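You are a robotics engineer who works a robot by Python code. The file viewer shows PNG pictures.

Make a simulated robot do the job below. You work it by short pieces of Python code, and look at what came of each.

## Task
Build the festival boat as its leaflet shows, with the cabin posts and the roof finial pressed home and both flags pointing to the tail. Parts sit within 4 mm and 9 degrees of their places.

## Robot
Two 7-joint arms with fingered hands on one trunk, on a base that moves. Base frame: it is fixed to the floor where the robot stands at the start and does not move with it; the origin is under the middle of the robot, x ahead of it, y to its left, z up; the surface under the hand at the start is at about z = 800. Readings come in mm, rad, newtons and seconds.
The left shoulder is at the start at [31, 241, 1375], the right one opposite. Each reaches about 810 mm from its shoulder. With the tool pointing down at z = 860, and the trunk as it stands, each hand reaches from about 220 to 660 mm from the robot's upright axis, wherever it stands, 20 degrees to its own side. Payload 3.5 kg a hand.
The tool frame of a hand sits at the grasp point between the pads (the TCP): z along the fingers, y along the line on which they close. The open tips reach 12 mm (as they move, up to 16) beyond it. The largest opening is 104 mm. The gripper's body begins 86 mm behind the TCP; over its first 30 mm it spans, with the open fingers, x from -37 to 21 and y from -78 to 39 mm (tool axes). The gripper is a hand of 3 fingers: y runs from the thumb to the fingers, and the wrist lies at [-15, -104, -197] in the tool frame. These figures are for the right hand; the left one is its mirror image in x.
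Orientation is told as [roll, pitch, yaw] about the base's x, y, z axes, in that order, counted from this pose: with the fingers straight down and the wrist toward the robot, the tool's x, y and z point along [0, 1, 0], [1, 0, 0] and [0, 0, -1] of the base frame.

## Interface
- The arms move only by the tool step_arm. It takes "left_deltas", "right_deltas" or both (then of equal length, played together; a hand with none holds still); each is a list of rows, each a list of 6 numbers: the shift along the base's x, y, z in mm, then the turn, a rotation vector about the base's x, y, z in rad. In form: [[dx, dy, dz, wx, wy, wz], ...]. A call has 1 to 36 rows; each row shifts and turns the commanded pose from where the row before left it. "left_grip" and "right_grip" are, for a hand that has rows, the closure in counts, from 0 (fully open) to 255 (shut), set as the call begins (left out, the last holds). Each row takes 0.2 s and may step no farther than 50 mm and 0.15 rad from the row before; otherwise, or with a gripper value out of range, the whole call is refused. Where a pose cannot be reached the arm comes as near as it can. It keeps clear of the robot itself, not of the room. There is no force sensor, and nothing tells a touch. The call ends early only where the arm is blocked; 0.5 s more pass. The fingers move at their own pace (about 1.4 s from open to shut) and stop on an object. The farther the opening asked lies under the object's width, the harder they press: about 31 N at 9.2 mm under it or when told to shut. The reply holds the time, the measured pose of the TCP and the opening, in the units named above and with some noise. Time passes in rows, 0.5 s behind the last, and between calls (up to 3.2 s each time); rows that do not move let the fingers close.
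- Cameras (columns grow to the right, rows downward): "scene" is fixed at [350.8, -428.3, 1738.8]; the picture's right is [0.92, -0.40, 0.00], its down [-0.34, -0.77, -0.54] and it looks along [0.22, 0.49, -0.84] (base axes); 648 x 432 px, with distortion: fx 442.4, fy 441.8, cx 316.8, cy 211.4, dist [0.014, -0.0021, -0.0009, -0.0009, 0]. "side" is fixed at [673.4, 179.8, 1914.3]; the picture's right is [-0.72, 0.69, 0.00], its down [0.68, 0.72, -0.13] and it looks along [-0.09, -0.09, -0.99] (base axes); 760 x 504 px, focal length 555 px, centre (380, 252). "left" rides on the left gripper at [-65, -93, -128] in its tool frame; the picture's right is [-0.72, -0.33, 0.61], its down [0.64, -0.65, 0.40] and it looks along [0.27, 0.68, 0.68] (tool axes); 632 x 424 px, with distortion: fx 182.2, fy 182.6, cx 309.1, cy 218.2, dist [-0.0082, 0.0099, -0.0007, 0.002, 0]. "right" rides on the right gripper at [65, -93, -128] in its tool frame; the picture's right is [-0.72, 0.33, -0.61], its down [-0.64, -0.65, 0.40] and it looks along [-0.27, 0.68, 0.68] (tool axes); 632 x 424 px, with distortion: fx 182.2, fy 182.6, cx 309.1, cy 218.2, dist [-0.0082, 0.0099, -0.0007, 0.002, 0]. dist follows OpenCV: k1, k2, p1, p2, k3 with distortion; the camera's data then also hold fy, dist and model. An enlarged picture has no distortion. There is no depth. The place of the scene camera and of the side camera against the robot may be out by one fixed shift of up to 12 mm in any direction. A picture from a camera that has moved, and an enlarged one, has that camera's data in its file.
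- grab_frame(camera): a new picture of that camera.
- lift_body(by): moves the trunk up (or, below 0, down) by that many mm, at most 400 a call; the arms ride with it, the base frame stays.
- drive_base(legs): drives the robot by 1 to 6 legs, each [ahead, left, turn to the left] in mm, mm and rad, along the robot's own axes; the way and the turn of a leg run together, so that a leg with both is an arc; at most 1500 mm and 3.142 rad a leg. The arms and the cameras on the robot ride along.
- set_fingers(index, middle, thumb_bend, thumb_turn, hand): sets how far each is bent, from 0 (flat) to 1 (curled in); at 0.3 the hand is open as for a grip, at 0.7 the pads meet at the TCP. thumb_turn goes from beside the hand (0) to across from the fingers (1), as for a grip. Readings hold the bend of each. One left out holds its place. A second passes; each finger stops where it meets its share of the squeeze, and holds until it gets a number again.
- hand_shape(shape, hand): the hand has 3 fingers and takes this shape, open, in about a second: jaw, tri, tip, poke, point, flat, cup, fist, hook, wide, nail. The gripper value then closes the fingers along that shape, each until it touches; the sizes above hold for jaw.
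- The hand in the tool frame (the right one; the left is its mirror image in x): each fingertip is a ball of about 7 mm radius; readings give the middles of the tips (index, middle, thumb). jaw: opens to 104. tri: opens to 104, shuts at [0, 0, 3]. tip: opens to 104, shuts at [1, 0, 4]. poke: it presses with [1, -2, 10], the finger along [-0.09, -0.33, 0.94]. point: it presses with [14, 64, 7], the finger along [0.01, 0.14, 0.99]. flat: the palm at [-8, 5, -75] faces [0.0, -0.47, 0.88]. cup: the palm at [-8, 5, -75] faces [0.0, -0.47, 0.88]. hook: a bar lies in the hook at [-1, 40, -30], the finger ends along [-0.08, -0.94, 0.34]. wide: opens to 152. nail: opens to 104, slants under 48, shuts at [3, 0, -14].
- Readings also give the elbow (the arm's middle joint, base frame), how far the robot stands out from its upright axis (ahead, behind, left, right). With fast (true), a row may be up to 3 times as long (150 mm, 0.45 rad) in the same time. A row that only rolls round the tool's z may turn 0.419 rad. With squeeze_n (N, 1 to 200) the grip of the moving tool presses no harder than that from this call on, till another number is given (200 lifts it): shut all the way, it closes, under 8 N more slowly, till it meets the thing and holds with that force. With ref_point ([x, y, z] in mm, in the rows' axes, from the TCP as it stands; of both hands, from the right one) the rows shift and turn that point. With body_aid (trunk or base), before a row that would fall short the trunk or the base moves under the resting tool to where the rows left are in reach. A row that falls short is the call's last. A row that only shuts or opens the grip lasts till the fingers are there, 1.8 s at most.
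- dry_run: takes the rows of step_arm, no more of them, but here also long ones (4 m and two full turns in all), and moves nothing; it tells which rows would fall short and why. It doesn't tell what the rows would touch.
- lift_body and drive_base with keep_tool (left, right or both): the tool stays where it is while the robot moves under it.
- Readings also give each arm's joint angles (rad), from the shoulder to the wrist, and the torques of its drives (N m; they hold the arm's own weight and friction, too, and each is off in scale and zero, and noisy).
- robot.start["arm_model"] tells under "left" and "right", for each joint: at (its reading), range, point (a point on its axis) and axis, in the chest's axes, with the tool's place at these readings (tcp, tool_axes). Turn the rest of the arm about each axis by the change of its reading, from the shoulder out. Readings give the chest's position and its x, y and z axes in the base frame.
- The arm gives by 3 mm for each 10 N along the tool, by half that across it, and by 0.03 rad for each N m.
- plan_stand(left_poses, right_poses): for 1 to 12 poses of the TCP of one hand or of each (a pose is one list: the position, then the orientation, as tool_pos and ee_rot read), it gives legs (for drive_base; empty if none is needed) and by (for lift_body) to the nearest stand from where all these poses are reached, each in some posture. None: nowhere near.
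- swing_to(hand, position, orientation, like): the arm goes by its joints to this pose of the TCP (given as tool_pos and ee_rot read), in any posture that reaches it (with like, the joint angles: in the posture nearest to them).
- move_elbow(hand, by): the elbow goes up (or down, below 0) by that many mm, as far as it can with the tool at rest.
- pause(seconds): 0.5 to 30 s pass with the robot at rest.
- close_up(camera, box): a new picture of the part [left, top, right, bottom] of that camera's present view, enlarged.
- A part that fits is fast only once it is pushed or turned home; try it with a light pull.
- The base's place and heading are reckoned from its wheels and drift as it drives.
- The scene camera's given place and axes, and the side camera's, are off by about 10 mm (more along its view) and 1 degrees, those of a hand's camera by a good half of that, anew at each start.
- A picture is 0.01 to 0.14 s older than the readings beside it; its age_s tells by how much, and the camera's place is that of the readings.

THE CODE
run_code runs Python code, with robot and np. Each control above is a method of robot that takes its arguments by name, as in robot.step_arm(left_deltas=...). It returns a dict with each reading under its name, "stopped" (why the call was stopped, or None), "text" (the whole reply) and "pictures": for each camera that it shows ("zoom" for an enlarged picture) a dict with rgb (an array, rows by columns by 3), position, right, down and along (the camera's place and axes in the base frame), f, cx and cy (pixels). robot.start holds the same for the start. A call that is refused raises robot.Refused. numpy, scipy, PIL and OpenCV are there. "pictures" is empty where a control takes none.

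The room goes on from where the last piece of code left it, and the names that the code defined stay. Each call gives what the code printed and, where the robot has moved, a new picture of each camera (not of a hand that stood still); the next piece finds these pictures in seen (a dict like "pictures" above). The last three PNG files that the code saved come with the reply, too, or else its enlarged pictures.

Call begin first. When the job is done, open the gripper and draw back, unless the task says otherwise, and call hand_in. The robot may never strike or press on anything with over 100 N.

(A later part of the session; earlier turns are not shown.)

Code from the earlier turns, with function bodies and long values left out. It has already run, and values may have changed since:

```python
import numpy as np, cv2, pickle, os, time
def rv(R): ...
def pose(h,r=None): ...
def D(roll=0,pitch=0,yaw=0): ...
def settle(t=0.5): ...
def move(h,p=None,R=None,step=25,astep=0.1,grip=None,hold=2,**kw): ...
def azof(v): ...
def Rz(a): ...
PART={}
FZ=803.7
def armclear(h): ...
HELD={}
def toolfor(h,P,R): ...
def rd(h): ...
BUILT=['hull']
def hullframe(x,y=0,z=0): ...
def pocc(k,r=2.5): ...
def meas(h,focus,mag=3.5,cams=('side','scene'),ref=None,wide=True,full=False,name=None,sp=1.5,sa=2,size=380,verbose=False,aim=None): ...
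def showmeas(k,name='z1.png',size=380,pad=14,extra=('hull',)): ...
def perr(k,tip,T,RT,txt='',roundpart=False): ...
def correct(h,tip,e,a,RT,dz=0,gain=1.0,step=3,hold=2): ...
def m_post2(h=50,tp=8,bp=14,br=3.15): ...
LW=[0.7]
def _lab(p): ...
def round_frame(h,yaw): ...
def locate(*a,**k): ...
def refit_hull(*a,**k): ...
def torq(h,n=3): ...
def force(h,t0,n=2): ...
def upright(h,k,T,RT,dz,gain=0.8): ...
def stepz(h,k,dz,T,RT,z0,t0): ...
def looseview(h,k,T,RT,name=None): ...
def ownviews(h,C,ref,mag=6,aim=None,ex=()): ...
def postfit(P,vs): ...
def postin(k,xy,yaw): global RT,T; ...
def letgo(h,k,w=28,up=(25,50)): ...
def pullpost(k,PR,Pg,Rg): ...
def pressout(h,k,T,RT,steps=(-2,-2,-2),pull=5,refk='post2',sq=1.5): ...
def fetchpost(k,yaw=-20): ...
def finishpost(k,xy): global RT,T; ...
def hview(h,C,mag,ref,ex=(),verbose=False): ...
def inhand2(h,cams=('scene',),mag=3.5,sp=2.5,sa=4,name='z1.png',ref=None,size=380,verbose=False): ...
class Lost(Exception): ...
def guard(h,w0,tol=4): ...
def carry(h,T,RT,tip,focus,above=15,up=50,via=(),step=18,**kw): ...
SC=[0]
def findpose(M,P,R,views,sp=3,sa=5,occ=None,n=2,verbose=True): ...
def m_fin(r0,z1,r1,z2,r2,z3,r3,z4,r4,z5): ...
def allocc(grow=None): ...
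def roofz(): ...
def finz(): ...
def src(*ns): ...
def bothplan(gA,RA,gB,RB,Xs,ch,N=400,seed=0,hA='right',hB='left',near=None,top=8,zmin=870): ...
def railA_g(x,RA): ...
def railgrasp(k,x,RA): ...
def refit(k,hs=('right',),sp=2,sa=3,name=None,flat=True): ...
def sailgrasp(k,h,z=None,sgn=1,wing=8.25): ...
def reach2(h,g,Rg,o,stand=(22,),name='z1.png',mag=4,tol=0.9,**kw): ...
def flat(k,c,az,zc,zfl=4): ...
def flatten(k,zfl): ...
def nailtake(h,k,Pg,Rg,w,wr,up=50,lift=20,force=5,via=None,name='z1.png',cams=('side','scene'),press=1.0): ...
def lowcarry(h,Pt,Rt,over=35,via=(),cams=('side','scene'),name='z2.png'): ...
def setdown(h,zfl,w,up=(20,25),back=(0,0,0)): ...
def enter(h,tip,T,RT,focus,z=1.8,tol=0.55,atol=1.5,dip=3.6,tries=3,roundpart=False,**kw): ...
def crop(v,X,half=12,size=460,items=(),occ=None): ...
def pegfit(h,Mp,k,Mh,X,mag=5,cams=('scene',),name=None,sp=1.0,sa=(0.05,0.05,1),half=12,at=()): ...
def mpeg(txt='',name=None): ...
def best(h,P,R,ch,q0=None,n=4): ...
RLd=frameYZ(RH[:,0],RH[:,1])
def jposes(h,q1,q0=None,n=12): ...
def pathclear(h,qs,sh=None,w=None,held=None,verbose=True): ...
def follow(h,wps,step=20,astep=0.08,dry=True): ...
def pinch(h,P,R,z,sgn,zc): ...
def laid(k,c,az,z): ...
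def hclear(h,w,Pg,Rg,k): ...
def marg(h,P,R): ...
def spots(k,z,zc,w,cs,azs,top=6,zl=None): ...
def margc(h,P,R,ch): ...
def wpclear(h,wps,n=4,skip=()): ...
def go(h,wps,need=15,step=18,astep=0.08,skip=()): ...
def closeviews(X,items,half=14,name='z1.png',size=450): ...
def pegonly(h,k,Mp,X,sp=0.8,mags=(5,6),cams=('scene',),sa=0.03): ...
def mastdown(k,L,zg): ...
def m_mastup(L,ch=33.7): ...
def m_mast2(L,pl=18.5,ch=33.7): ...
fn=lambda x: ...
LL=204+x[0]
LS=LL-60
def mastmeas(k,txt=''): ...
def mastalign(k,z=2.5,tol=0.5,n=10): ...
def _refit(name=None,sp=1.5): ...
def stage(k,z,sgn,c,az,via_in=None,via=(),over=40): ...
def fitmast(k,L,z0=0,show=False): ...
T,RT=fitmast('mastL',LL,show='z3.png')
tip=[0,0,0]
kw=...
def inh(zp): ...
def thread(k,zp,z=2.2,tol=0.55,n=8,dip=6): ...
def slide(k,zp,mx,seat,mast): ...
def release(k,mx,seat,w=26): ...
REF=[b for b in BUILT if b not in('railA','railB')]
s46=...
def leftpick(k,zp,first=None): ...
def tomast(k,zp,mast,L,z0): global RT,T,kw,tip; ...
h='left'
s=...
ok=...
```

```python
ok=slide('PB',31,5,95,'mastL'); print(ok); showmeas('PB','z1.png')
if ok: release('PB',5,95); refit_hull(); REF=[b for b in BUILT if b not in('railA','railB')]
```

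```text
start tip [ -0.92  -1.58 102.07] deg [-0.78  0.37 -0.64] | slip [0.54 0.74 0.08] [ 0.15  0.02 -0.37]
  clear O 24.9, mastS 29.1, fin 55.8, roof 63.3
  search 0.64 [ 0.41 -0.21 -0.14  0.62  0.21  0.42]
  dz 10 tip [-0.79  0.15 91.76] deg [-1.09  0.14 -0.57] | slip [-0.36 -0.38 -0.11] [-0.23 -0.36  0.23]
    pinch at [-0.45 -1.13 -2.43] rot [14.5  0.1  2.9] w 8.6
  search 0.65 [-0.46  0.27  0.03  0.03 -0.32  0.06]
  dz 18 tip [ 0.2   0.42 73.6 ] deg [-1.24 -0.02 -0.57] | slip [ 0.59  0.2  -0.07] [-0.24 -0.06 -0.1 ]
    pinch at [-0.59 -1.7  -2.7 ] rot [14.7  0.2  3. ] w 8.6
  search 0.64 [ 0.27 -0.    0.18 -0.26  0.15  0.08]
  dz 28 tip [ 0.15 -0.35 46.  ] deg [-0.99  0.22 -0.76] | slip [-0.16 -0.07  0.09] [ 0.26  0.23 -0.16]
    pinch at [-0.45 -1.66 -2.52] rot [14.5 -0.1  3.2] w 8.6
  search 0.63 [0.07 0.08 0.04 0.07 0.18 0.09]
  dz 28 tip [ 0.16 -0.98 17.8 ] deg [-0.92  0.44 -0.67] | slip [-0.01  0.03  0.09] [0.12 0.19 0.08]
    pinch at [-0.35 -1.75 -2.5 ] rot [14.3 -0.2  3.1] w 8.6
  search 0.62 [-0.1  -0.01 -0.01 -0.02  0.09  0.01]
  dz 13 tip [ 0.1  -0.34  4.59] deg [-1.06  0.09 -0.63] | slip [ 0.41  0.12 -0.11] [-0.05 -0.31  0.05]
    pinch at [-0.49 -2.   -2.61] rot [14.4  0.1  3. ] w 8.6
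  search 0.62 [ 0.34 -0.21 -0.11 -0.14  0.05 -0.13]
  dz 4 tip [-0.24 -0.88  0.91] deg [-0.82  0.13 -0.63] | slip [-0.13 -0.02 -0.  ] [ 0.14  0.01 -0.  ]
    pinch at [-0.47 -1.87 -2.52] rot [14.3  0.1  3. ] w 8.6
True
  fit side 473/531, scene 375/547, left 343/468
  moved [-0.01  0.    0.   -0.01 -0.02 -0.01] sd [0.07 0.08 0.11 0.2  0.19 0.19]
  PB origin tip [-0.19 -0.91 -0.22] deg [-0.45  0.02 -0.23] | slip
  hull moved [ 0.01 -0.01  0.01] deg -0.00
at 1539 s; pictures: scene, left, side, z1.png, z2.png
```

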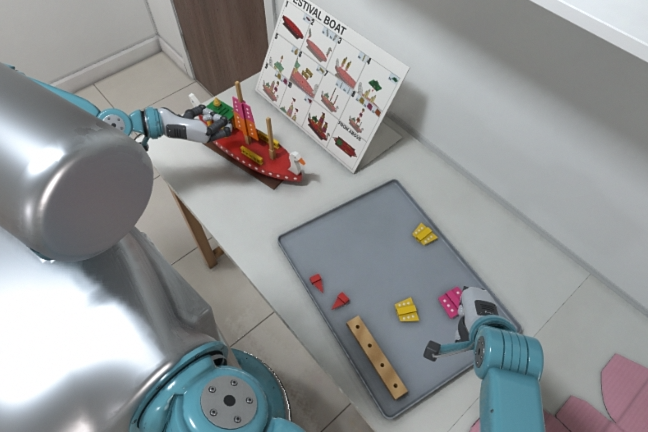

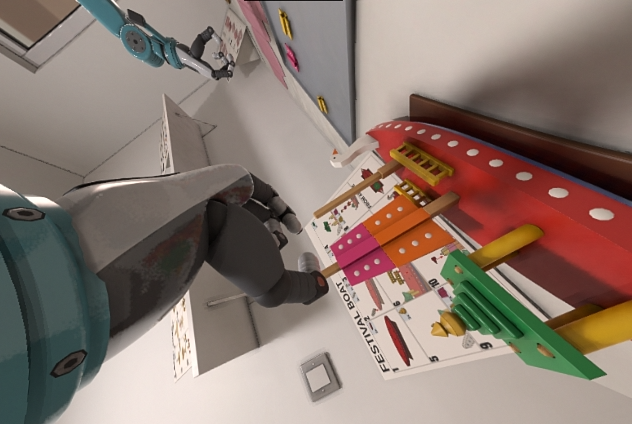

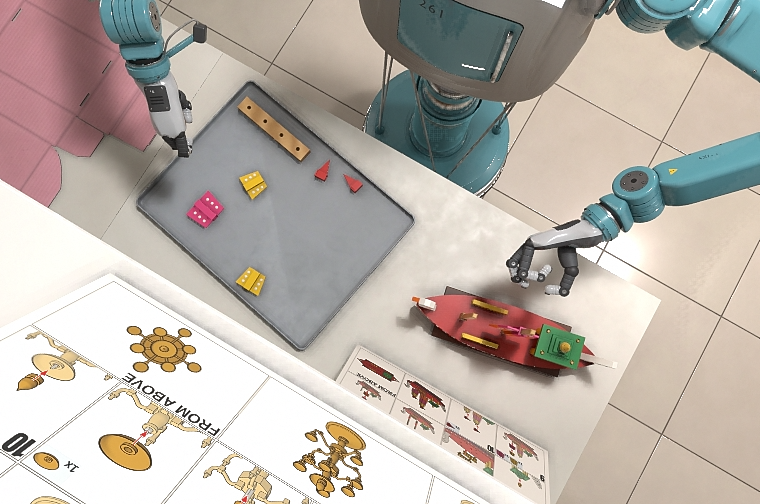

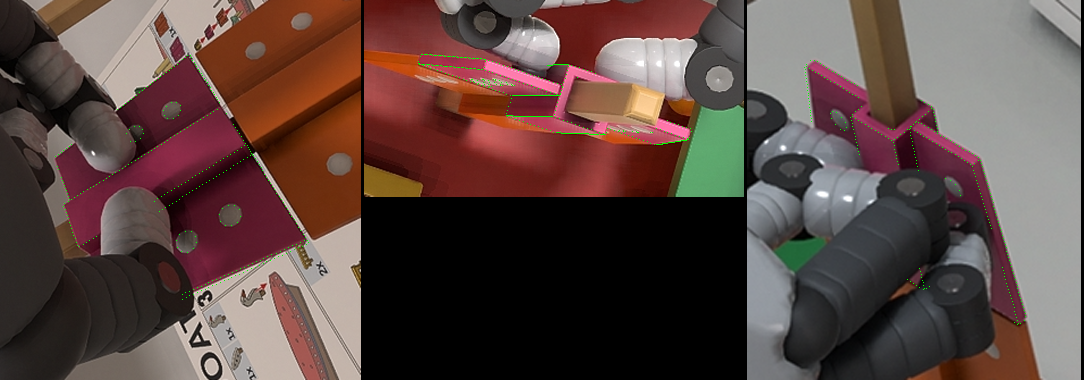

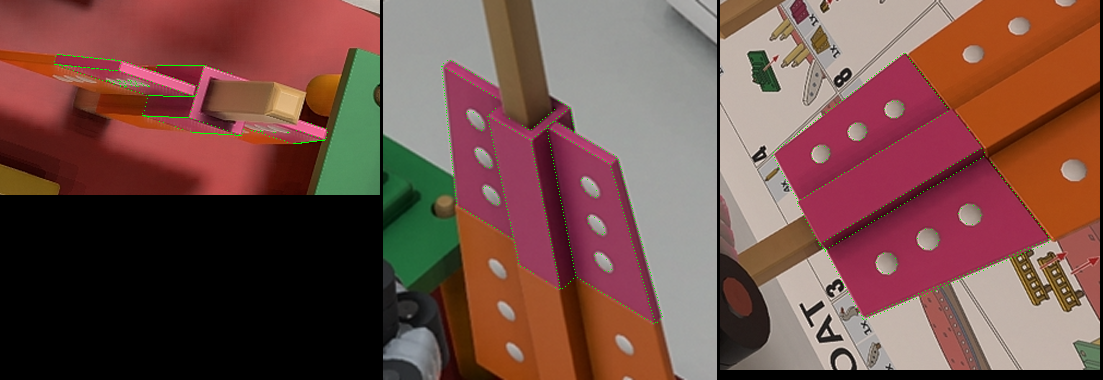

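```python
LW[0]=0.45
ok=stage('YA',19,1,(592,15),90,via=[((640,-100,845),40)])
h='left'
if ok: print(leftpick('YA',23,first=[470,260,1010]))
```

```text
clear YA -0.3, table 11.7, PA 56.8, rack 78.1
move off by [ 1.32 -0.26  2.98] deg 0.1
  arm right rim 203, rack 205 q [ 1.07  1.11 -1.36  1.73  1.57 -0.69 -0.53] marg 0.78
    err [ -0.38  -1.27 -21.85] deg [-0.04 -0.18  0.11]
    err [ 0.08  0.91 -2.89] deg [-0.02 -0.2  -0.35]
  arm right rim 149, rack 153 q [ 0.97  1.03 -1.37  1.6   1.59 -0.6  -0.65] marg 0.91
  right w 10.7 [[3.1, 12.2, -14.0], [-8.5, -4.6, -55.0], [3.2, -13.9, -16.5]]
  right w 10.7 [[3.1, 12.2, -14.0], [-8.5, -4.3, -55.2], [3.2, -13.9, -16.5]]
  search 0.56 [ 0.53 -0.27 -1.14 -1.36 -0.6  -0.83]
  fit right 110/255, side 111/119, scene 137/194
  moved [-0.01 -0.05  0.12 -0.07 -0.2  -0.04] sd [0.13 0.21 0.37 0.83 0.91 0.53]
  in hand [-17.37  -1.34  -5.86] change [-0.87 -0.74 -0.11] [ 1.73 -1.75  1.01] tool-read [-0.57  0.05 -0.54]
[[ 0.02  0.03  1.  ]
 [-1.    0.03  0.02]
 [-0.03 -1.    0.03]]
  clear table 12.3, flagB 54.8, rim 63.0, flagA 108.2
  arm right rim 136, rack 138 q [ 0.79  0.21 -1.26  1.63  0.04 -1.63  1.55] marg 0.38
  search 0.52 [-1.12  0.33 -3.8  -8.23 -5.87  1.53]
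  fit right 153/259, side 72/113, scene 98/170
  moved [ 0.01 -0.01 -0.02 -0.08  0.04 -0.03] sd [0.14 0.13 0.25 0.83 0.85 0.4 ]
  in hand [-16.83  -2.27  -4.97] change [ 0.53 -0.94  0.88] [-5.49 -8.78 -1.25] tool-read [-0.01  1.01  0.47]
  above target [-0.91  1.06  8.41]
  search 0.73 [-0.09  0.39 -0.42  6.29  4.53 -0.27]
  refit YA [591.2   -2.74 811.03] moved [ 0.1   0.2  -2.81] [ 6.97  5.93 -0.02] up-az 91.2
  arm right rack 292, rim 295 q [ 0.87  1.46 -0.97  1.98  1.41 -0.77  0.02] marg 0.53
   to [ 470.  260. 1010.] 68 hand-PB
   to [535. 120. 995.] 88 hand-mastS
   to [575.  50. 925.] 113 hand-YA
  arm left mastL 144, mastS 170 q [ 1.35  0.41 -1.58  1.88  0.67 -1.17  0.79] marg 0.63
  clear YA -0.3, table 11.7, rim 52.0, flagB 60.8
  arm left mastL 145, mastS 153 q [ 1.16  0.26 -1.54  1.68  0.47 -1.24  1.19] marg 0.67
    err [ -0.69  -1.56 -21.71] deg [ 0.05 -0.09 -0.23]
    err [-0.43  1.77 -5.12] deg [-0.14  0.26 -0.16]
  arm left rim 145, mastS 149 q [ 1.08  0.23 -1.59  1.55  0.38 -1.13  1.21] marg 0.63
    err [-0.72 -1.17 -3.28] deg [-0.07  0.29 -0.23]
  left w 10.6 [[-3.0, 11.9, -14.3], [9.0, -4.0, -57.0], [-3.3, -14.6, -15.3]]
  left w 10.2 [[-3.0, 11.9, -14.3], [8.5, -3.2, -57.7], [-3.3, -14.6, -15.3]]
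  search 0.59 [ 0.02 -0.01 -2.39  1.51  0.9   1.05]
  fit left 137/277, scene 150/276, right 158/264
  moved [-0.01 -0.   -0.01 -0.05  0.04  0.03] sd [0.13 0.16 0.22 0.6  0.6  0.4 ]
  in hand [-25.59  -0.17  -2.89] change [-0.39  0.43  2.86] [ 1.21  0.66 -1.18] tool-read [-0.52  0.35  0.3 ]
[[-0.02 -0.01  1.  ]
 [-1.    0.02 -0.02]
 [-0.02 -1.   -0.01]]
    pinch at [-2.59 -0.64 -3.16] rot [ 0.7 -1.2 -1.2] w 10.2
   to [592.  23. 843.] 20 part-table
   to [610.  10. 885.] 46 part-table
   to [625.  20. 915.] 75 part-table
   to [640.  30. 928.] 20 hand-rim
  arm left table 96, rim 97 q [ 1.21  0.22 -2.06  1.65 -0.77 -1.2   0.52] marg 0.51
  search 0.46 [-1.55  0.23 -0.12  1.55 -2.84 -2.67]
  fit left 173/271, side 296/390, scene 38/216, right 43/183
  moved [ 0.01 -0.    0.02 -0.03 -0.01  0.05] sd [0.1  0.11 0.13 0.34 0.36 0.35]
  in hand [-25.36  -1.04  -2.76] change [ 0.23 -0.87  0.13] [-2.17  3.23 -0.36] tool-read [-0.02 -0.79  0.89]
    pinch at [-2.42 -1.69 -4.3 ] rot [ 3.8 -1.6  1. ] w 10.3
True
at 1588 s; pictures: scene, right, left, side, z2.png, z3.png, z1.png
```

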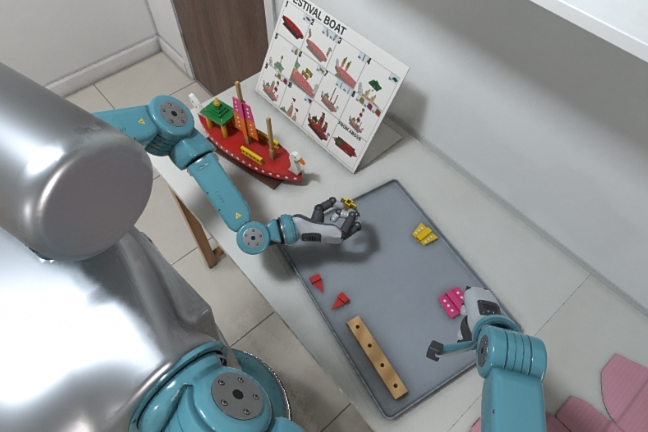

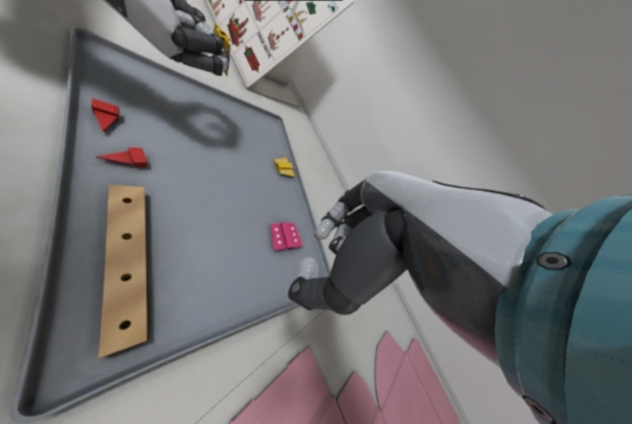

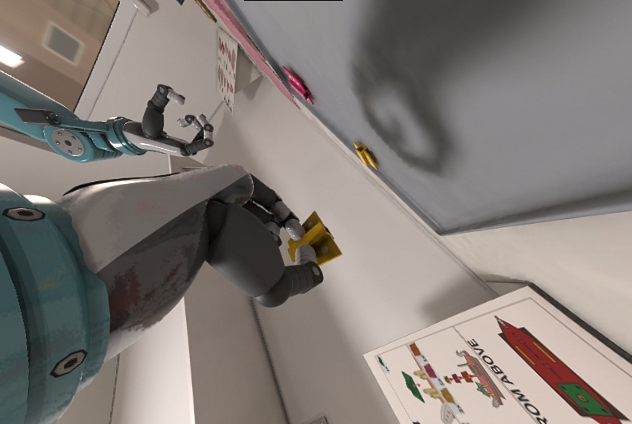

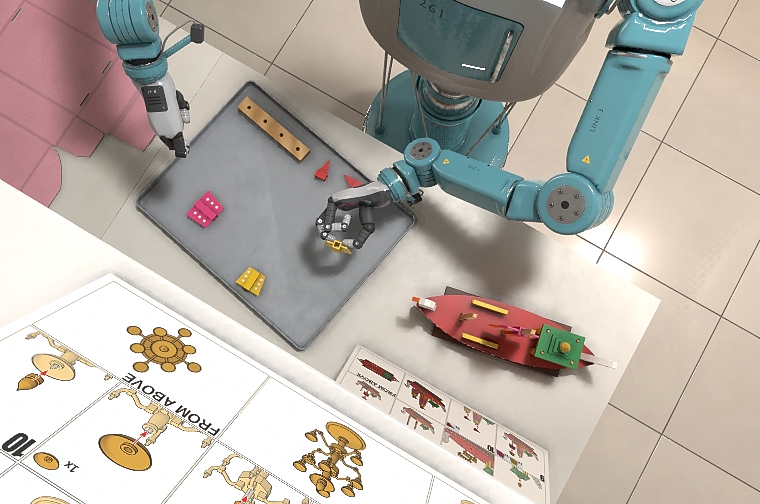

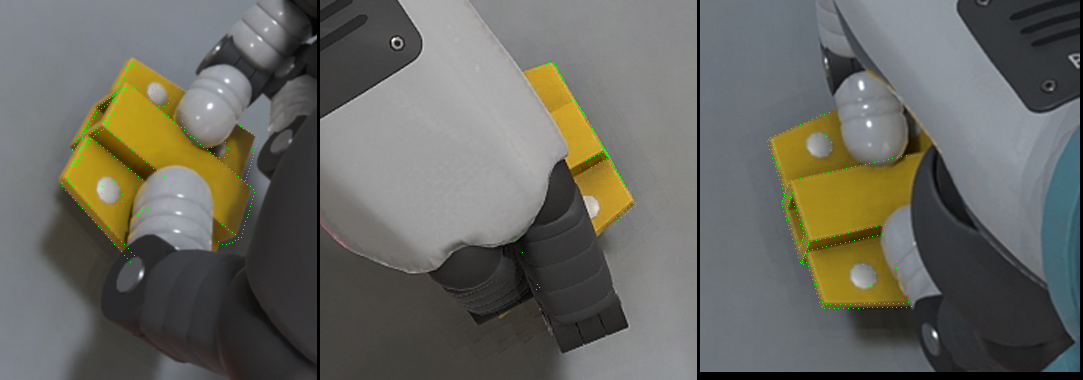

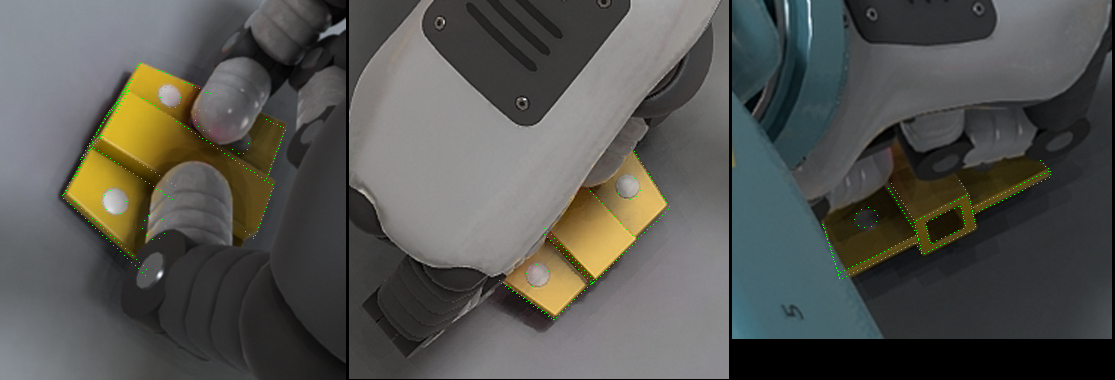

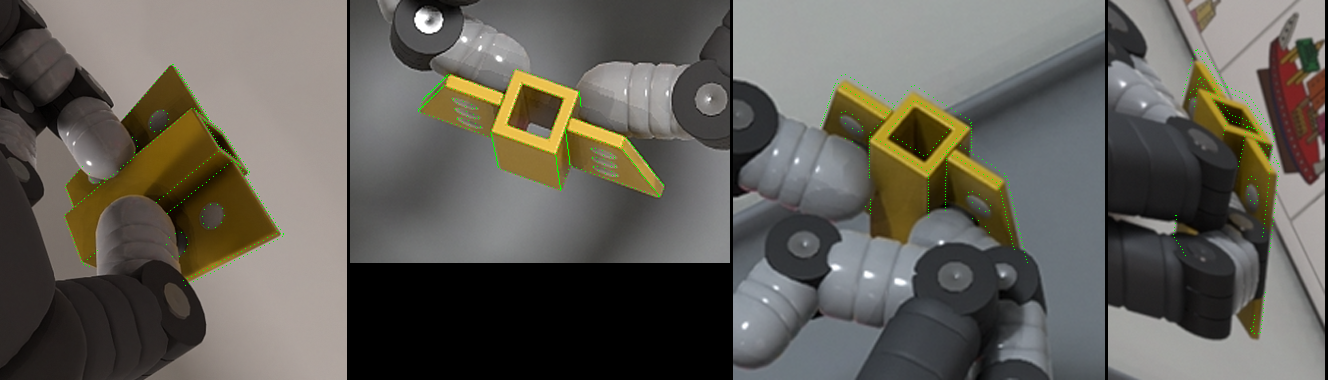

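```python
ok=tomast('YA',23,'mastL',LL,147); print(ok)
if ok:
    showmeas('YA','z2.png'); ok=thread('YA',23); print(ok); closeviews(T+[0,0,2],[PART['YA'],PART['mastL']],half=22)
```

```text
mastL top moved [-0.07 -0.14  0.  ] lean/yaw [ 0.25 -0.06  0.53]
   to [ 620.   50. 1035.] 48 hand-rim
   to [ 540.  190. 1106.] 112 part-mastS
   to [ 516.  354. 1106.] 28 part-mastL
   to [ 516.  354. 1106.] 28 part-mastL
   to [ 516.  354. 1094.] 17 part-mastL
  arm left mastL 176, PB 195 q [ 1.57  1.48 -1.88  2.19 -1.05 -0.34  0.86] marg 0.33
  search 0.50 [ 2.56  1.32  1.59  9.72 -6.34 -9.89]
   tip [ 1.4  -5.55 16.83] deg [-10.17  -5.3   -9.65] | slip [ 2.72 -6.48  0.76] [-10.25  -5.32  -9.82]
    pinch at [-0.6  -1.4  -2.09] rot [14.4  2.6  9.8] w 9.1
  search 0.61 [ 0.3   0.05  0.02 -0.06 -2.    6.32]
    pinch at [-0.45 -1.25 -2.  ] rot [16.   1.   4.1] w 8.4
True
  s tip [-2.43 -0.25  7.03] deg [-1.84  1.64  6.06] | slip [-0.73 -0.86  0.1 ] [-1.87  1.37  6.4 ]
  search 0.66 [-0.29  0.03 -0.02  0.49  0.01  0.39]
  0 tip [ 0.46 -1.25  2.63] deg [-0.74 -0.02  1.23] | slip [0.25 0.02 0.  ] [-0.46 -0.16  0.41]
  search 0.66 [ 0.36 -0.04 -0.02  0.22  0.3  -0.01]
  1 tip [0.33 0.45 2.97] deg [-0.75  0.1   1.3 ] | slip [-0.35 -0.36 -0.01] [ 0.03  0.01 -0.09]
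  search 0.64 [ 0.25 -0.05 -0.08  0.52  0.12  0.16]
  dip tip [-0.76  0.21 -6.09] deg [-0.95 -0.17  1.26] | slip [-0.23 -0.33 -0.01] [-0.21 -0.24 -0.02]
    pinch at [-0.36 -0.73 -1.63] rot [16.6  1.4  3.7] w 8.4
True
at 1601 s; pictures: scene, left, side, z2.png, z1.png
```

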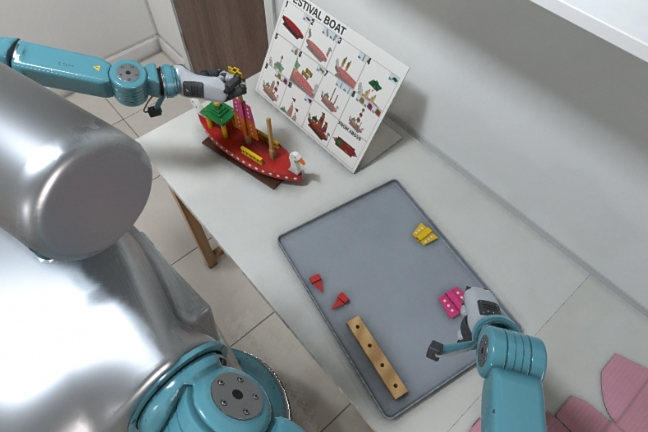

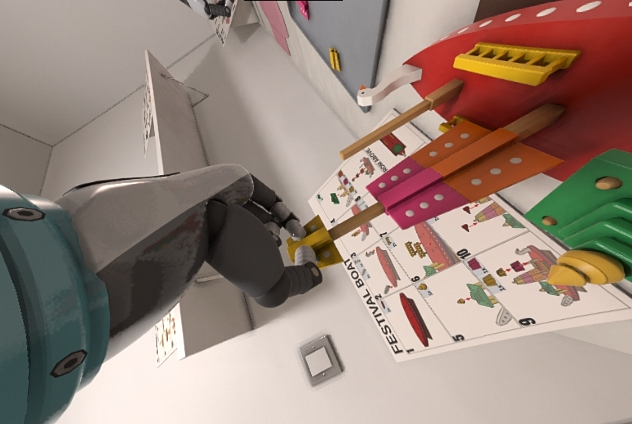

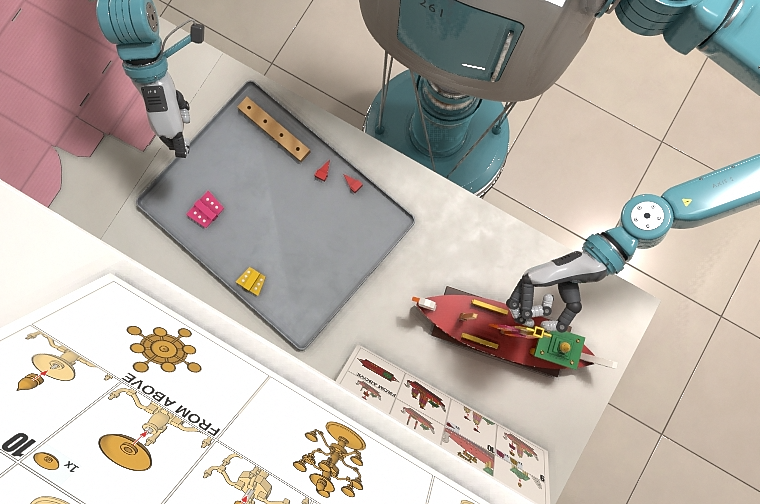

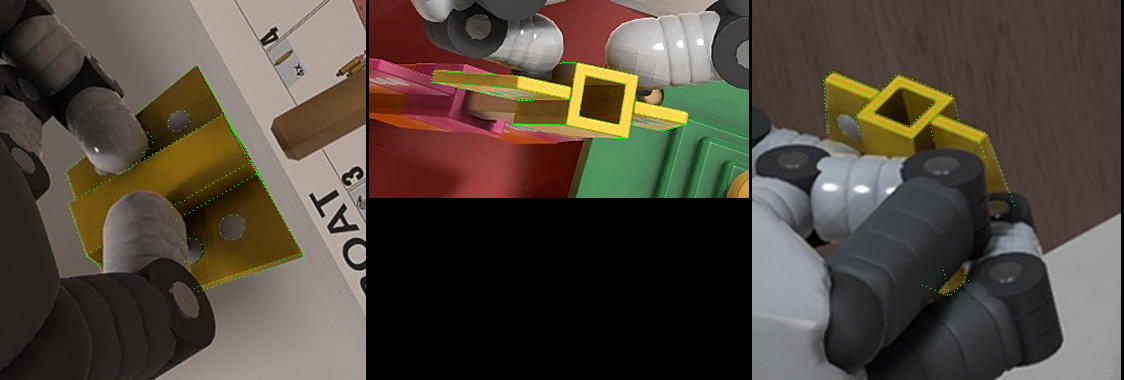

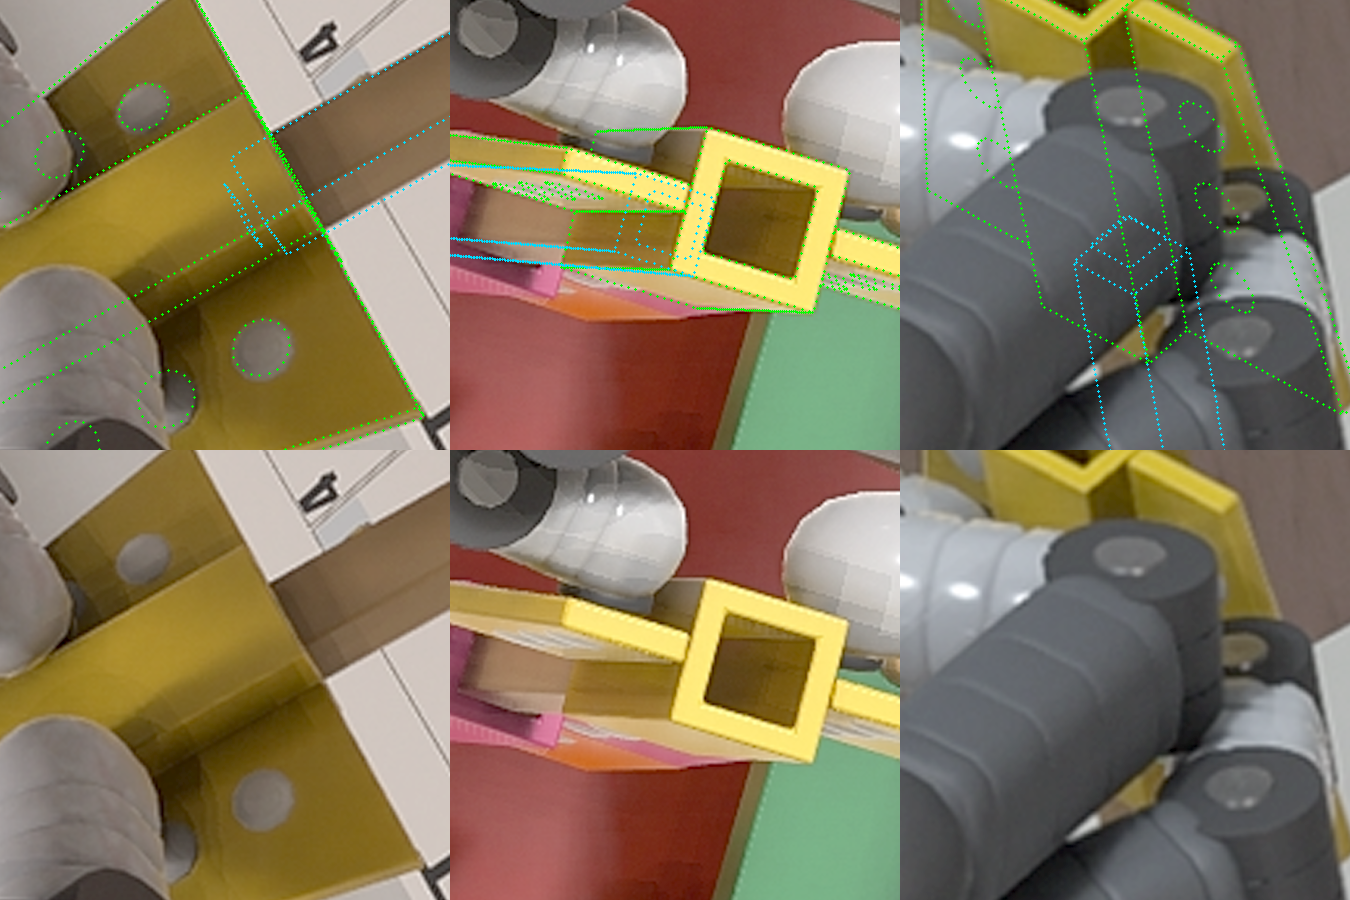

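```python
ok=slide('YA',23,5,144.8,'mastL'); print(ok); showmeas('YA','z1.png')
if ok: release('YA',5,144.8); refit_hull(); REF=[b for b in BUILT if b not in('railA','railB')]
```

```text
start tip [-0.81 -0.02 52.24] deg [-0.7  -0.23  1.42] | slip [-0.23 -0.33 -0.01] [-0.21 -0.24 -0.02]
  clear PB 18.8, mastS 38.3, O 67.1, fin 81.6
  search 0.64 [-0.44  0.52  0.01 -0.37  0.11  0.15]
  dz 10 tip [ 0.88 -0.78 42.54] deg [-0.57  0.04  1.41] | slip [0.52 0.15 0.04] [0.17 0.32 0.01]
    pinch at [-0.32 -1.39 -1.67] rot [16.5  1.1  3.7] w 8.4
  search 0.64 [-0.15  0.28 -0.38 -0.47 -1.74  0.32]
  dz 18 tip [-0.21 -0.6  23.85] deg [-1.85  1.5   1.62] | slip [-0.2  -0.44 -0.42] [-1.26  1.5   0.26]
    pinch at [-0.72 -1.8  -1.58] rot [17.6 -0.5  3.9] w 7.8
  search 0.60 [ 0.08  0.09 -0.08 -0.14  0.5  -0.08]
  dz 19 tip [ 0.15 -0.76  3.98] deg [-1.35  1.41 -0.07] | slip [ 0.14  0.1  -0.05] [ 0.49 -0.17 -0.11]
    pinch at [-0.74 -1.85 -1.48] rot [17.1 -0.3  4. ] w 7.8
  search 0.59 [-0.08 -0.07 -0.02  0.5   0.39  0.1 ]
  dz 3 tip [-0.49 -0.71  1.42] deg [-1.42  1.05 -0.18] | slip [ 0.1   0.06 -0.  ] [-0.12 -0.32 -0.13]
    pinch at [-0.77 -1.84 -1.58] rot [17.2 -0.   4. ] w 7.8
  search 0.58 [ 0.04 -0.05  0.02  0.18  0.26  0.14]
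  dz 1 tip [-0.47 -0.73  1.43] deg [-1.4   1.07 -0.19] | slip [-0.01 -0.02 -0.01] [ 0.02  0.03 -0.02]
    pinch at [-0.78 -1.83 -1.55] rot [17.2 -0.   4.1] w 7.8
True
  fit side 372/458, scene 355/421, left 304/394
  moved [ 0.   -0.    0.01 -0.03  0.03 -0.05] sd [0.08 0.09 0.11 0.28 0.26 0.28]
  YA origin tip [ 0.32 -1.02 -0.21] deg [-0.49  0.02 -2.  ] | slip
  hull moved [ 0.02 -0.03  0.  ] deg -0.00
at 1613 s; pictures: scene, left, side, z1.png, z2.png
```

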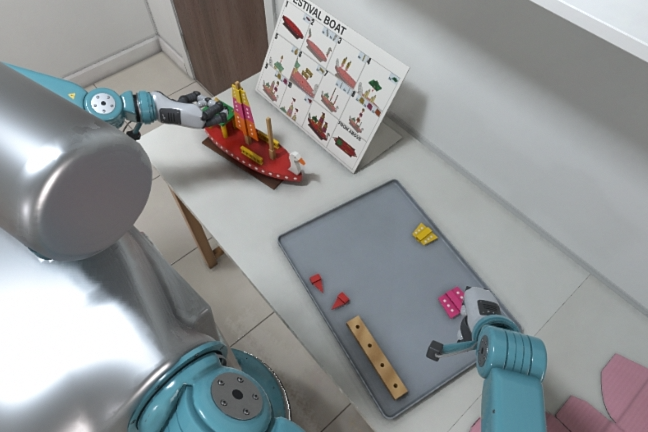

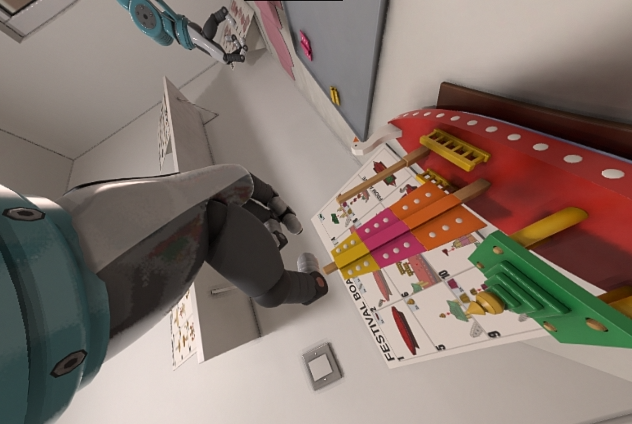

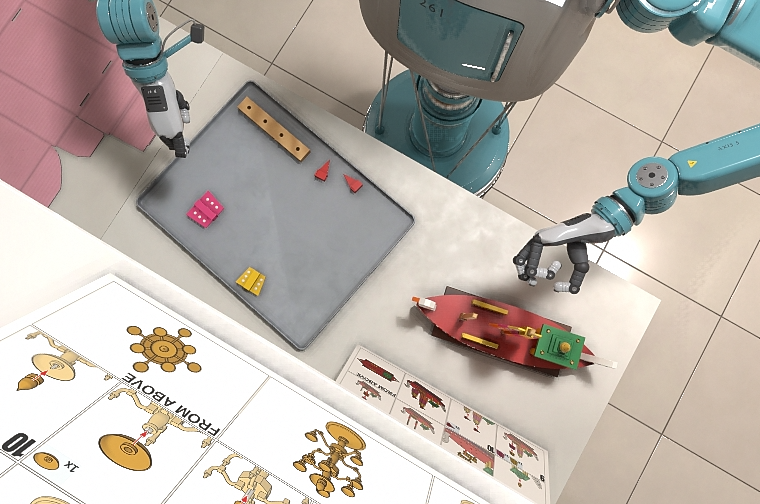

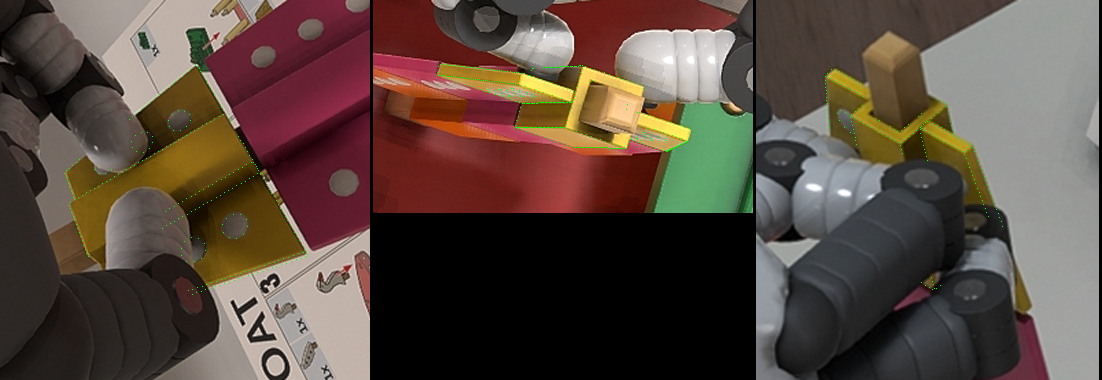

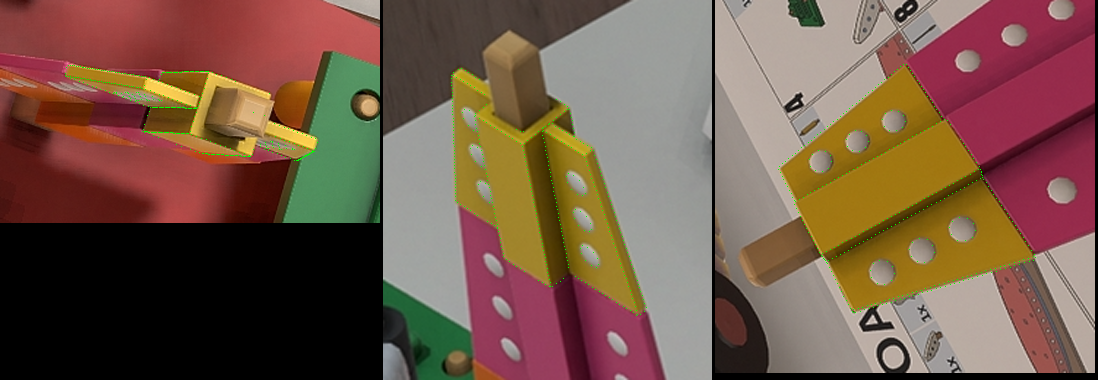

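```python
s=open('tb43.py').read().replace("relto(h,PR,Pg-[0,0,press],step=2);","""relto(h,PR,Pg-[0,0,press],step=2); settle(); PR,p=truepose(h,TRAY); e,a=err(PR,Pg,Rg)
    if e[2]<-0.3: rel(h,[0,0,max(e[2]-0.5,-2)],step=1); settle(); PR,p=truepose(h,TRAY); err(PR,Pg,Rg)
   """)
open('tb49.py','w').write(s); exec(s)
LW[0]=0.5
ok=stage('PA',25,1,(592,15),90,via=[((680,-100,848),5)])
h='left'
if ok: print(leftpick('PA',33,first=[480,250,1030]))
```

```text
clear PA -0.6, table 11.7, rim 33.5, rack 129.6
  arm right rack 199, rim 207 q [ 0.84  0.9  -0.99  1.66  0.53 -1.13  1.05] marg 0.86
    err [  0.09  -0.49 -21.6 ] deg [ 0.04  0.05 -0.35]
    err [ 0.25  0.14 -3.07] deg [0.34 0.06 0.14]
  arm right rack 157, table 159 q [ 0.79  0.83 -1.03  1.53  0.45 -1.01  1.09] marg 0.99
    err [-0.39  0.61 -1.42] deg [0.16 0.11 0.09]
    err [ 0.36  1.8  -0.19] deg [-0.06  0.26  0.1 ]
  right w 11.7 [[3.5, 10.9, -15.2], [-9.0, -3.0, -55.8], [2.1, -15.3, -15.8]]
  right w 8.3 [[4.5, 9.0, -13.3], [-9.8, -2.4, -57.3], [1.9, -14.9, -14.6]]
  search 0.48 [ -1.34  -2.38  -4.34 -18.93  -5.76   2.56]
  fit right 124/213, side 133/160
  moved [ 0.02 -0.01 -0.01 -0.2   0.01 -0.01] sd [0.18 0.18 0.4  1.19 0.74 0.48]
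  in hand [-23.27  -0.9   -9.94] change [-0.77 -0.3  -4.19] [ -3.33 -20.84  -2.64] tool-read [-0.86 -0.59 -0.96]
[[-0.06  0.35  0.93]
 [-1.   -0.07 -0.03]
 [ 0.05 -0.93  0.36]]
  clear table 15.5, flagB 52.6, rim 67.8, flagA 90.1
  arm right rim 129, rack 131 q [ 0.64  0.36 -1.11  1.77  0.06 -1.37  1.69] marg 0.64
  search 0.58 [-0.67 -0.03  1.   -1.69 -0.41 -0.53]
  fit right 101/193, side 228/278
  moved [-0.    0.01  0.03 -0.07  0.07 -0.01] sd [0.14 0.15 0.37 1.03 0.74 0.39]
  in hand [-22.43  -1.94 -11.6 ] change [ 0.84 -1.04 -1.65] [ 0.05 -1.9   0.81] tool-read [-0.22 -0.38  0.55]
  above target [-1.26 -2.26  8.95]
  search 0.79 [ 0.52  0.5  -0.95  1.65 -0.56  1.12]
  refit PA [591.93 -11.77 809.69] moved [ 1.19  0.49 -1.92] [ 2.46 -1.2   1.22] up-az 90.5
move off by [0.17 1.99 1.73] deg 0.2
  arm right rack 293, rim 296 q [ 0.81  1.46 -0.91  1.98  1.4  -0.77  0.02] marg 0.53
   to [ 480.  250. 1030.] 69 hand-YA
   to [535. 120. 995.] 88 hand-mastS
   to [575.  50. 925.] 113 hand-PA
  arm left mastL 144, YA 149 q [ 1.33  0.41 -1.56  1.88  0.66 -1.18  0.77] marg 0.63
  clear PA -0.4, table 11.7, rim 51.5, flagB 62.5
  arm left YA 148, mastL 148 q [ 1.12  0.27 -1.5   1.67  0.46 -1.22  1.14] marg 0.67
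    err [ -0.5    0.91 -23.08] deg [0.04 0.05 0.01]
    err [ 0.42 -0.06 -3.71] deg [ 0.02  0.17 -0.06]
  arm left rim 142, mastS 149 q [ 1.05  0.24 -1.56  1.55  0.37 -1.11  1.16] marg 0.64
    err [ 0.03 -0.52 -1.39] deg [0.03 0.17 0.07]
    err [-0.02  0.29 -1.55] deg [-0.29  0.16  0.21]
  left w 10.8 [[-2.1, 11.2, -13.7], [8.4, -4.8, -56.7], [-3.0, -14.4, -15.1]]
  left w 9.3 [[-2.1, 11.2, -13.7], [9.5, -2.2, -58.2], [-2.0, -14.3, -14.8]]
  search 0.61 [-0.43  0.1  -2.17  1.69  1.66 -0.19]
  fit left 248/338, side 8/17, scene 197/349, right 145/329
  moved [ 0.04  0.01 -0.06  0.   -0.11 -0.02] sd [0.11 0.12 0.2  0.51 0.45 0.28]
  in hand [-35.    -1.13  -2.92] change [ 0.2  -0.53  2.83] [0.97 1.26 0.62] tool-read [-0.45 -2.32 -0.64]
[[ 0.01 -0.02  1.  ]
 [-1.    0.02  0.01]
 [-0.02 -1.   -0.02]]
    pinch at [-2.01 -0.77 -3.64] rot [ 1.3  0.6 -1. ] w 9.3
   to [592.  26. 843.] 20 part-table
   to [610.  10. 885.] 45 part-table
   to [625.  20. 915.] 69 part-table
   to [640.  30. 928.] 20 hand-rim
  arm left table 94, rim 95 q [ 1.2   0.21 -2.05  1.63 -0.79 -1.2   0.53] marg 0.51
  search 0.54 [-0.73  1.07 -0.29  1.02 -2.38 -1.5 ]
  fit left 202/331, side 353/428, scene 67/227, right 103/243
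  moved [ 0.    0.01  0.01  0.01 -0.   -0.01] sd [0.08 0.11 0.12 0.29 0.24 0.23]
  in hand [-35.11  -2.65  -1.6 ] change [-0.11 -1.52  1.32] [-1.71  2.83 -0.04] tool-read [-0.67 -0.26  0.36]
    pinch at [-2.2  -2.36 -3.97] rot [4.1 0.5 0.7] w 8.8
True
at 1667 s; pictures: scene, left, side, z2.png, z3.png, z1.png
```

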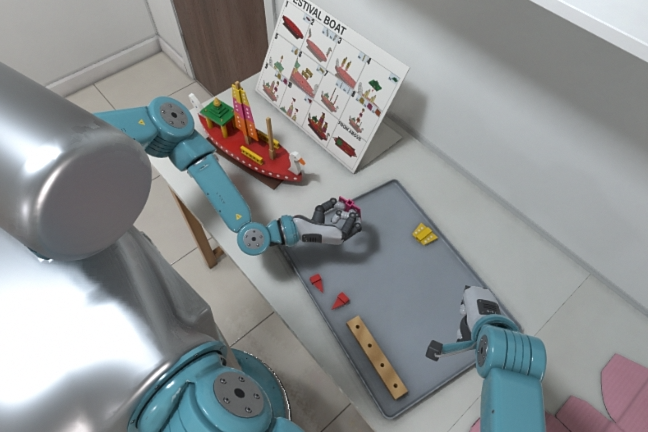

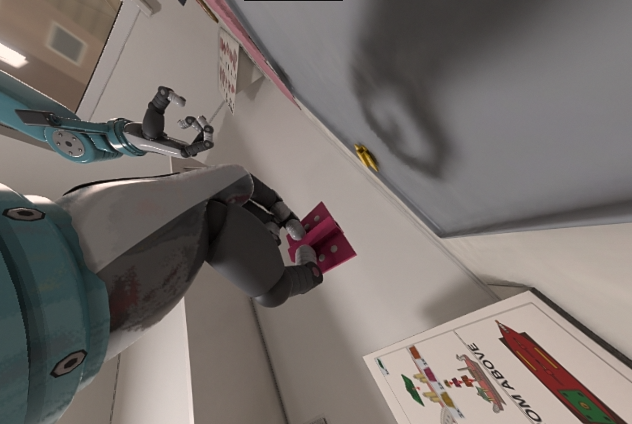

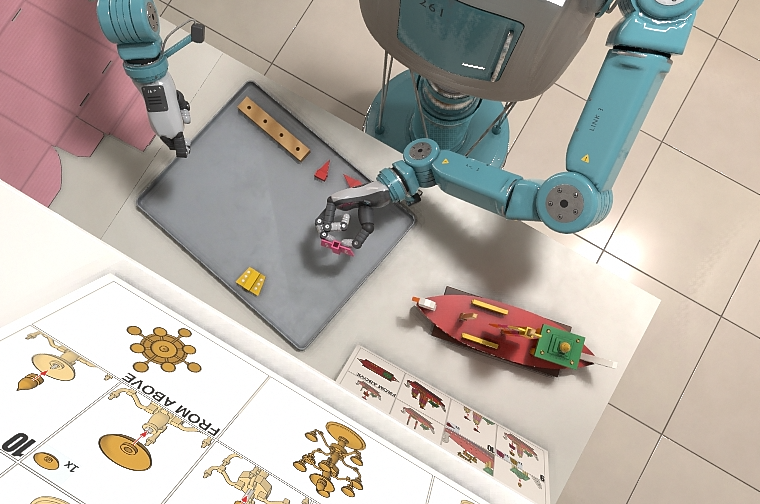

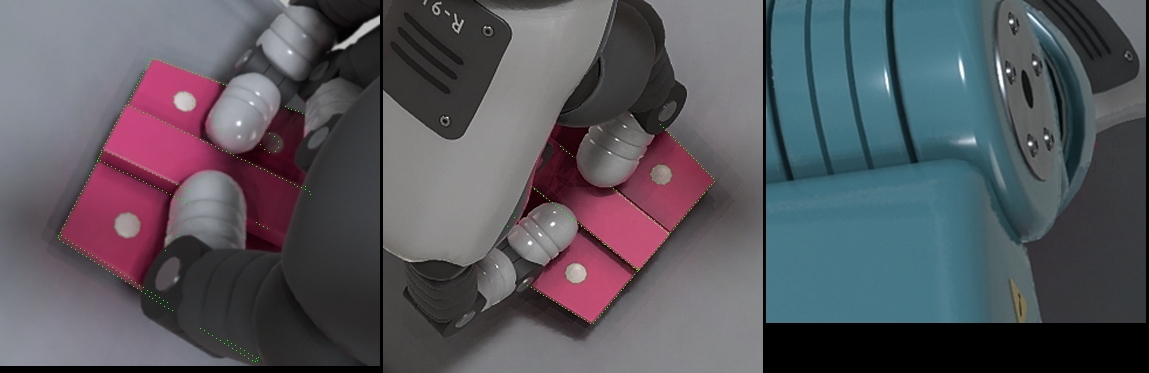

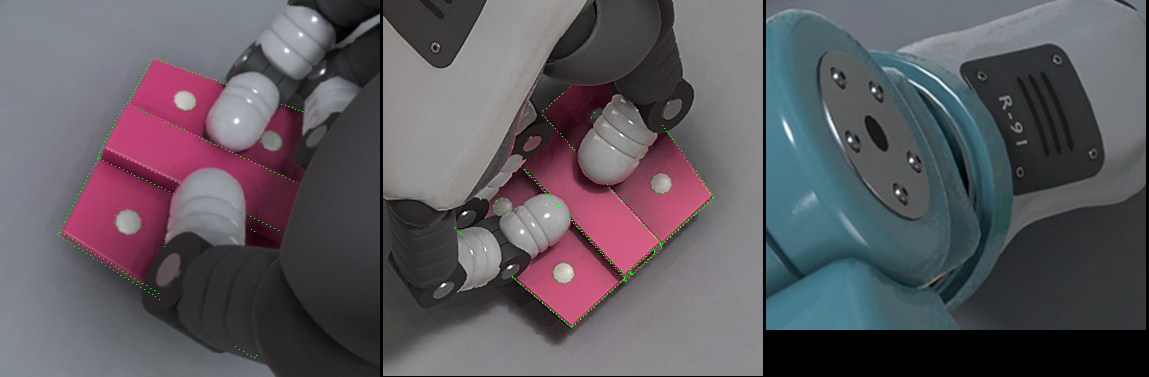

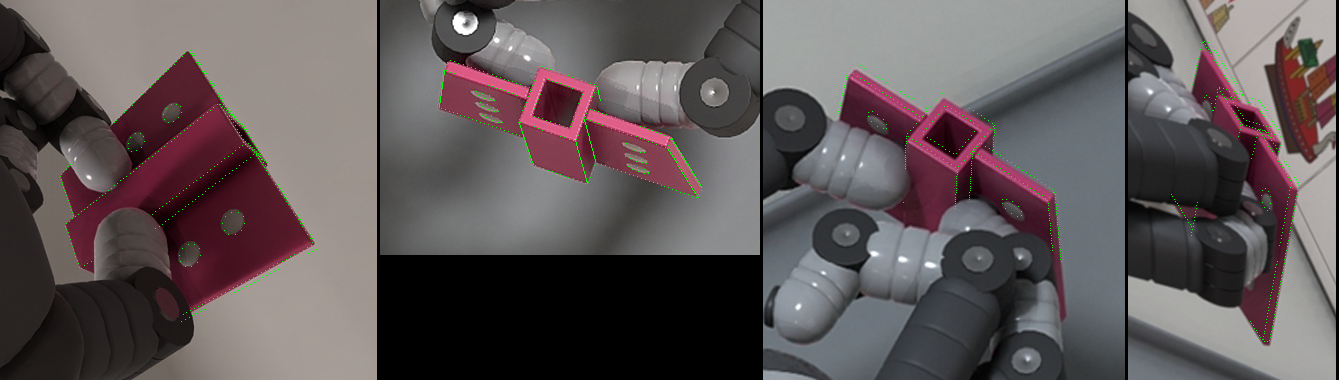

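```python
ok=tomast('PA',33,'mastS',LS,36); print(ok)
if ok:
    showmeas('PA','z2.png'); ok=thread('PA',33); print(ok); closeviews(T+[0,0,2],[PART['PA'],PART['mastS']],half=22)
```

```text
mastS top moved [ 0.    0.16 -0.  ] lean/yaw [ 0.05 -0.03 -2.56]
   to [ 620.   50. 1035.] 47 hand-rim
   to [ 540.  190. 1056.] 71 part-mastS
   to [ 555.  280. 1056.] 29 part-mastS
   to [ 555.  280. 1056.] 29 part-mastS
   to [ 555.  280. 1044.] 17 part-mastS
  arm left YA 143, mastL 143 q [ 1.54  1.18 -2.04  2.16 -0.95 -0.68  0.74] marg 0.35
  search 0.63 [ 1.68 -0.13  0.4   1.56 -3.18 -0.71]
   tip [ 0.04 -1.81 15.26] deg [-3.51  0.1  -0.19] | slip [-0.97 -2.98  0.25] [-3.57  0.26 -0.58]
    pinch at [-1.77 -1.5  -3.1 ] rot [7.6 0.2 1.3] w 8.7
  search 0.61 [-0.27 -0.01 -0.    0.11  0.18  0.01]
    pinch at [-1.87 -1.68 -3.37] rot [7.6 0.5 1.3] w 8.7
True
  s tip [0.34 0.26 7.8 ] deg [-0.07 -0.13 -0.27] | slip [ 0.36  0.33 -0.07] [ 0.09 -0.33 -0.03]
  search 0.60 [ 0.37 -0.    0.06 -0.14  0.01 -0.08]
  0 tip [-1.31  0.41  2.85] deg [-0.04  0.04 -0.49] | slip [-0.23 -0.28  0.02] [ 0.07  0.19 -0.27]
  search 0.62 [-0.03  0.    0.17 -0.04 -0.1   0.05]
  1 tip [-0.63 -0.54  2.56] deg [-0.21  0.06 -0.21] | slip [-0.02 -0.03  0.01] [-0.22  0.06  0.26]
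  search 0.61 [-0.17  0.08  0.06  0.04 -0.08 -0.05]
  2 tip [0.26 0.2  2.42] deg [-0.19 -0.01 -0.22] | slip [ 0.15  0.18 -0.06] [-0.03 -0.06  0.04]
  search 0.61 [ 0.2  -0.01  0.16 -0.03  0.03 -0.03]
  dip tip [ 0.62 -0.65 -6.21] deg [-0.34  0.15 -0.12] | slip [-0.21 -0.26  0.05] [-0.12  0.06  0.18]
    pinch at [-1.83 -1.5  -3.16] rot [7.8 0.3 1.1] w 8.7
True
at 1678 s; pictures: scene, left, side, z2.png, z1.png
```

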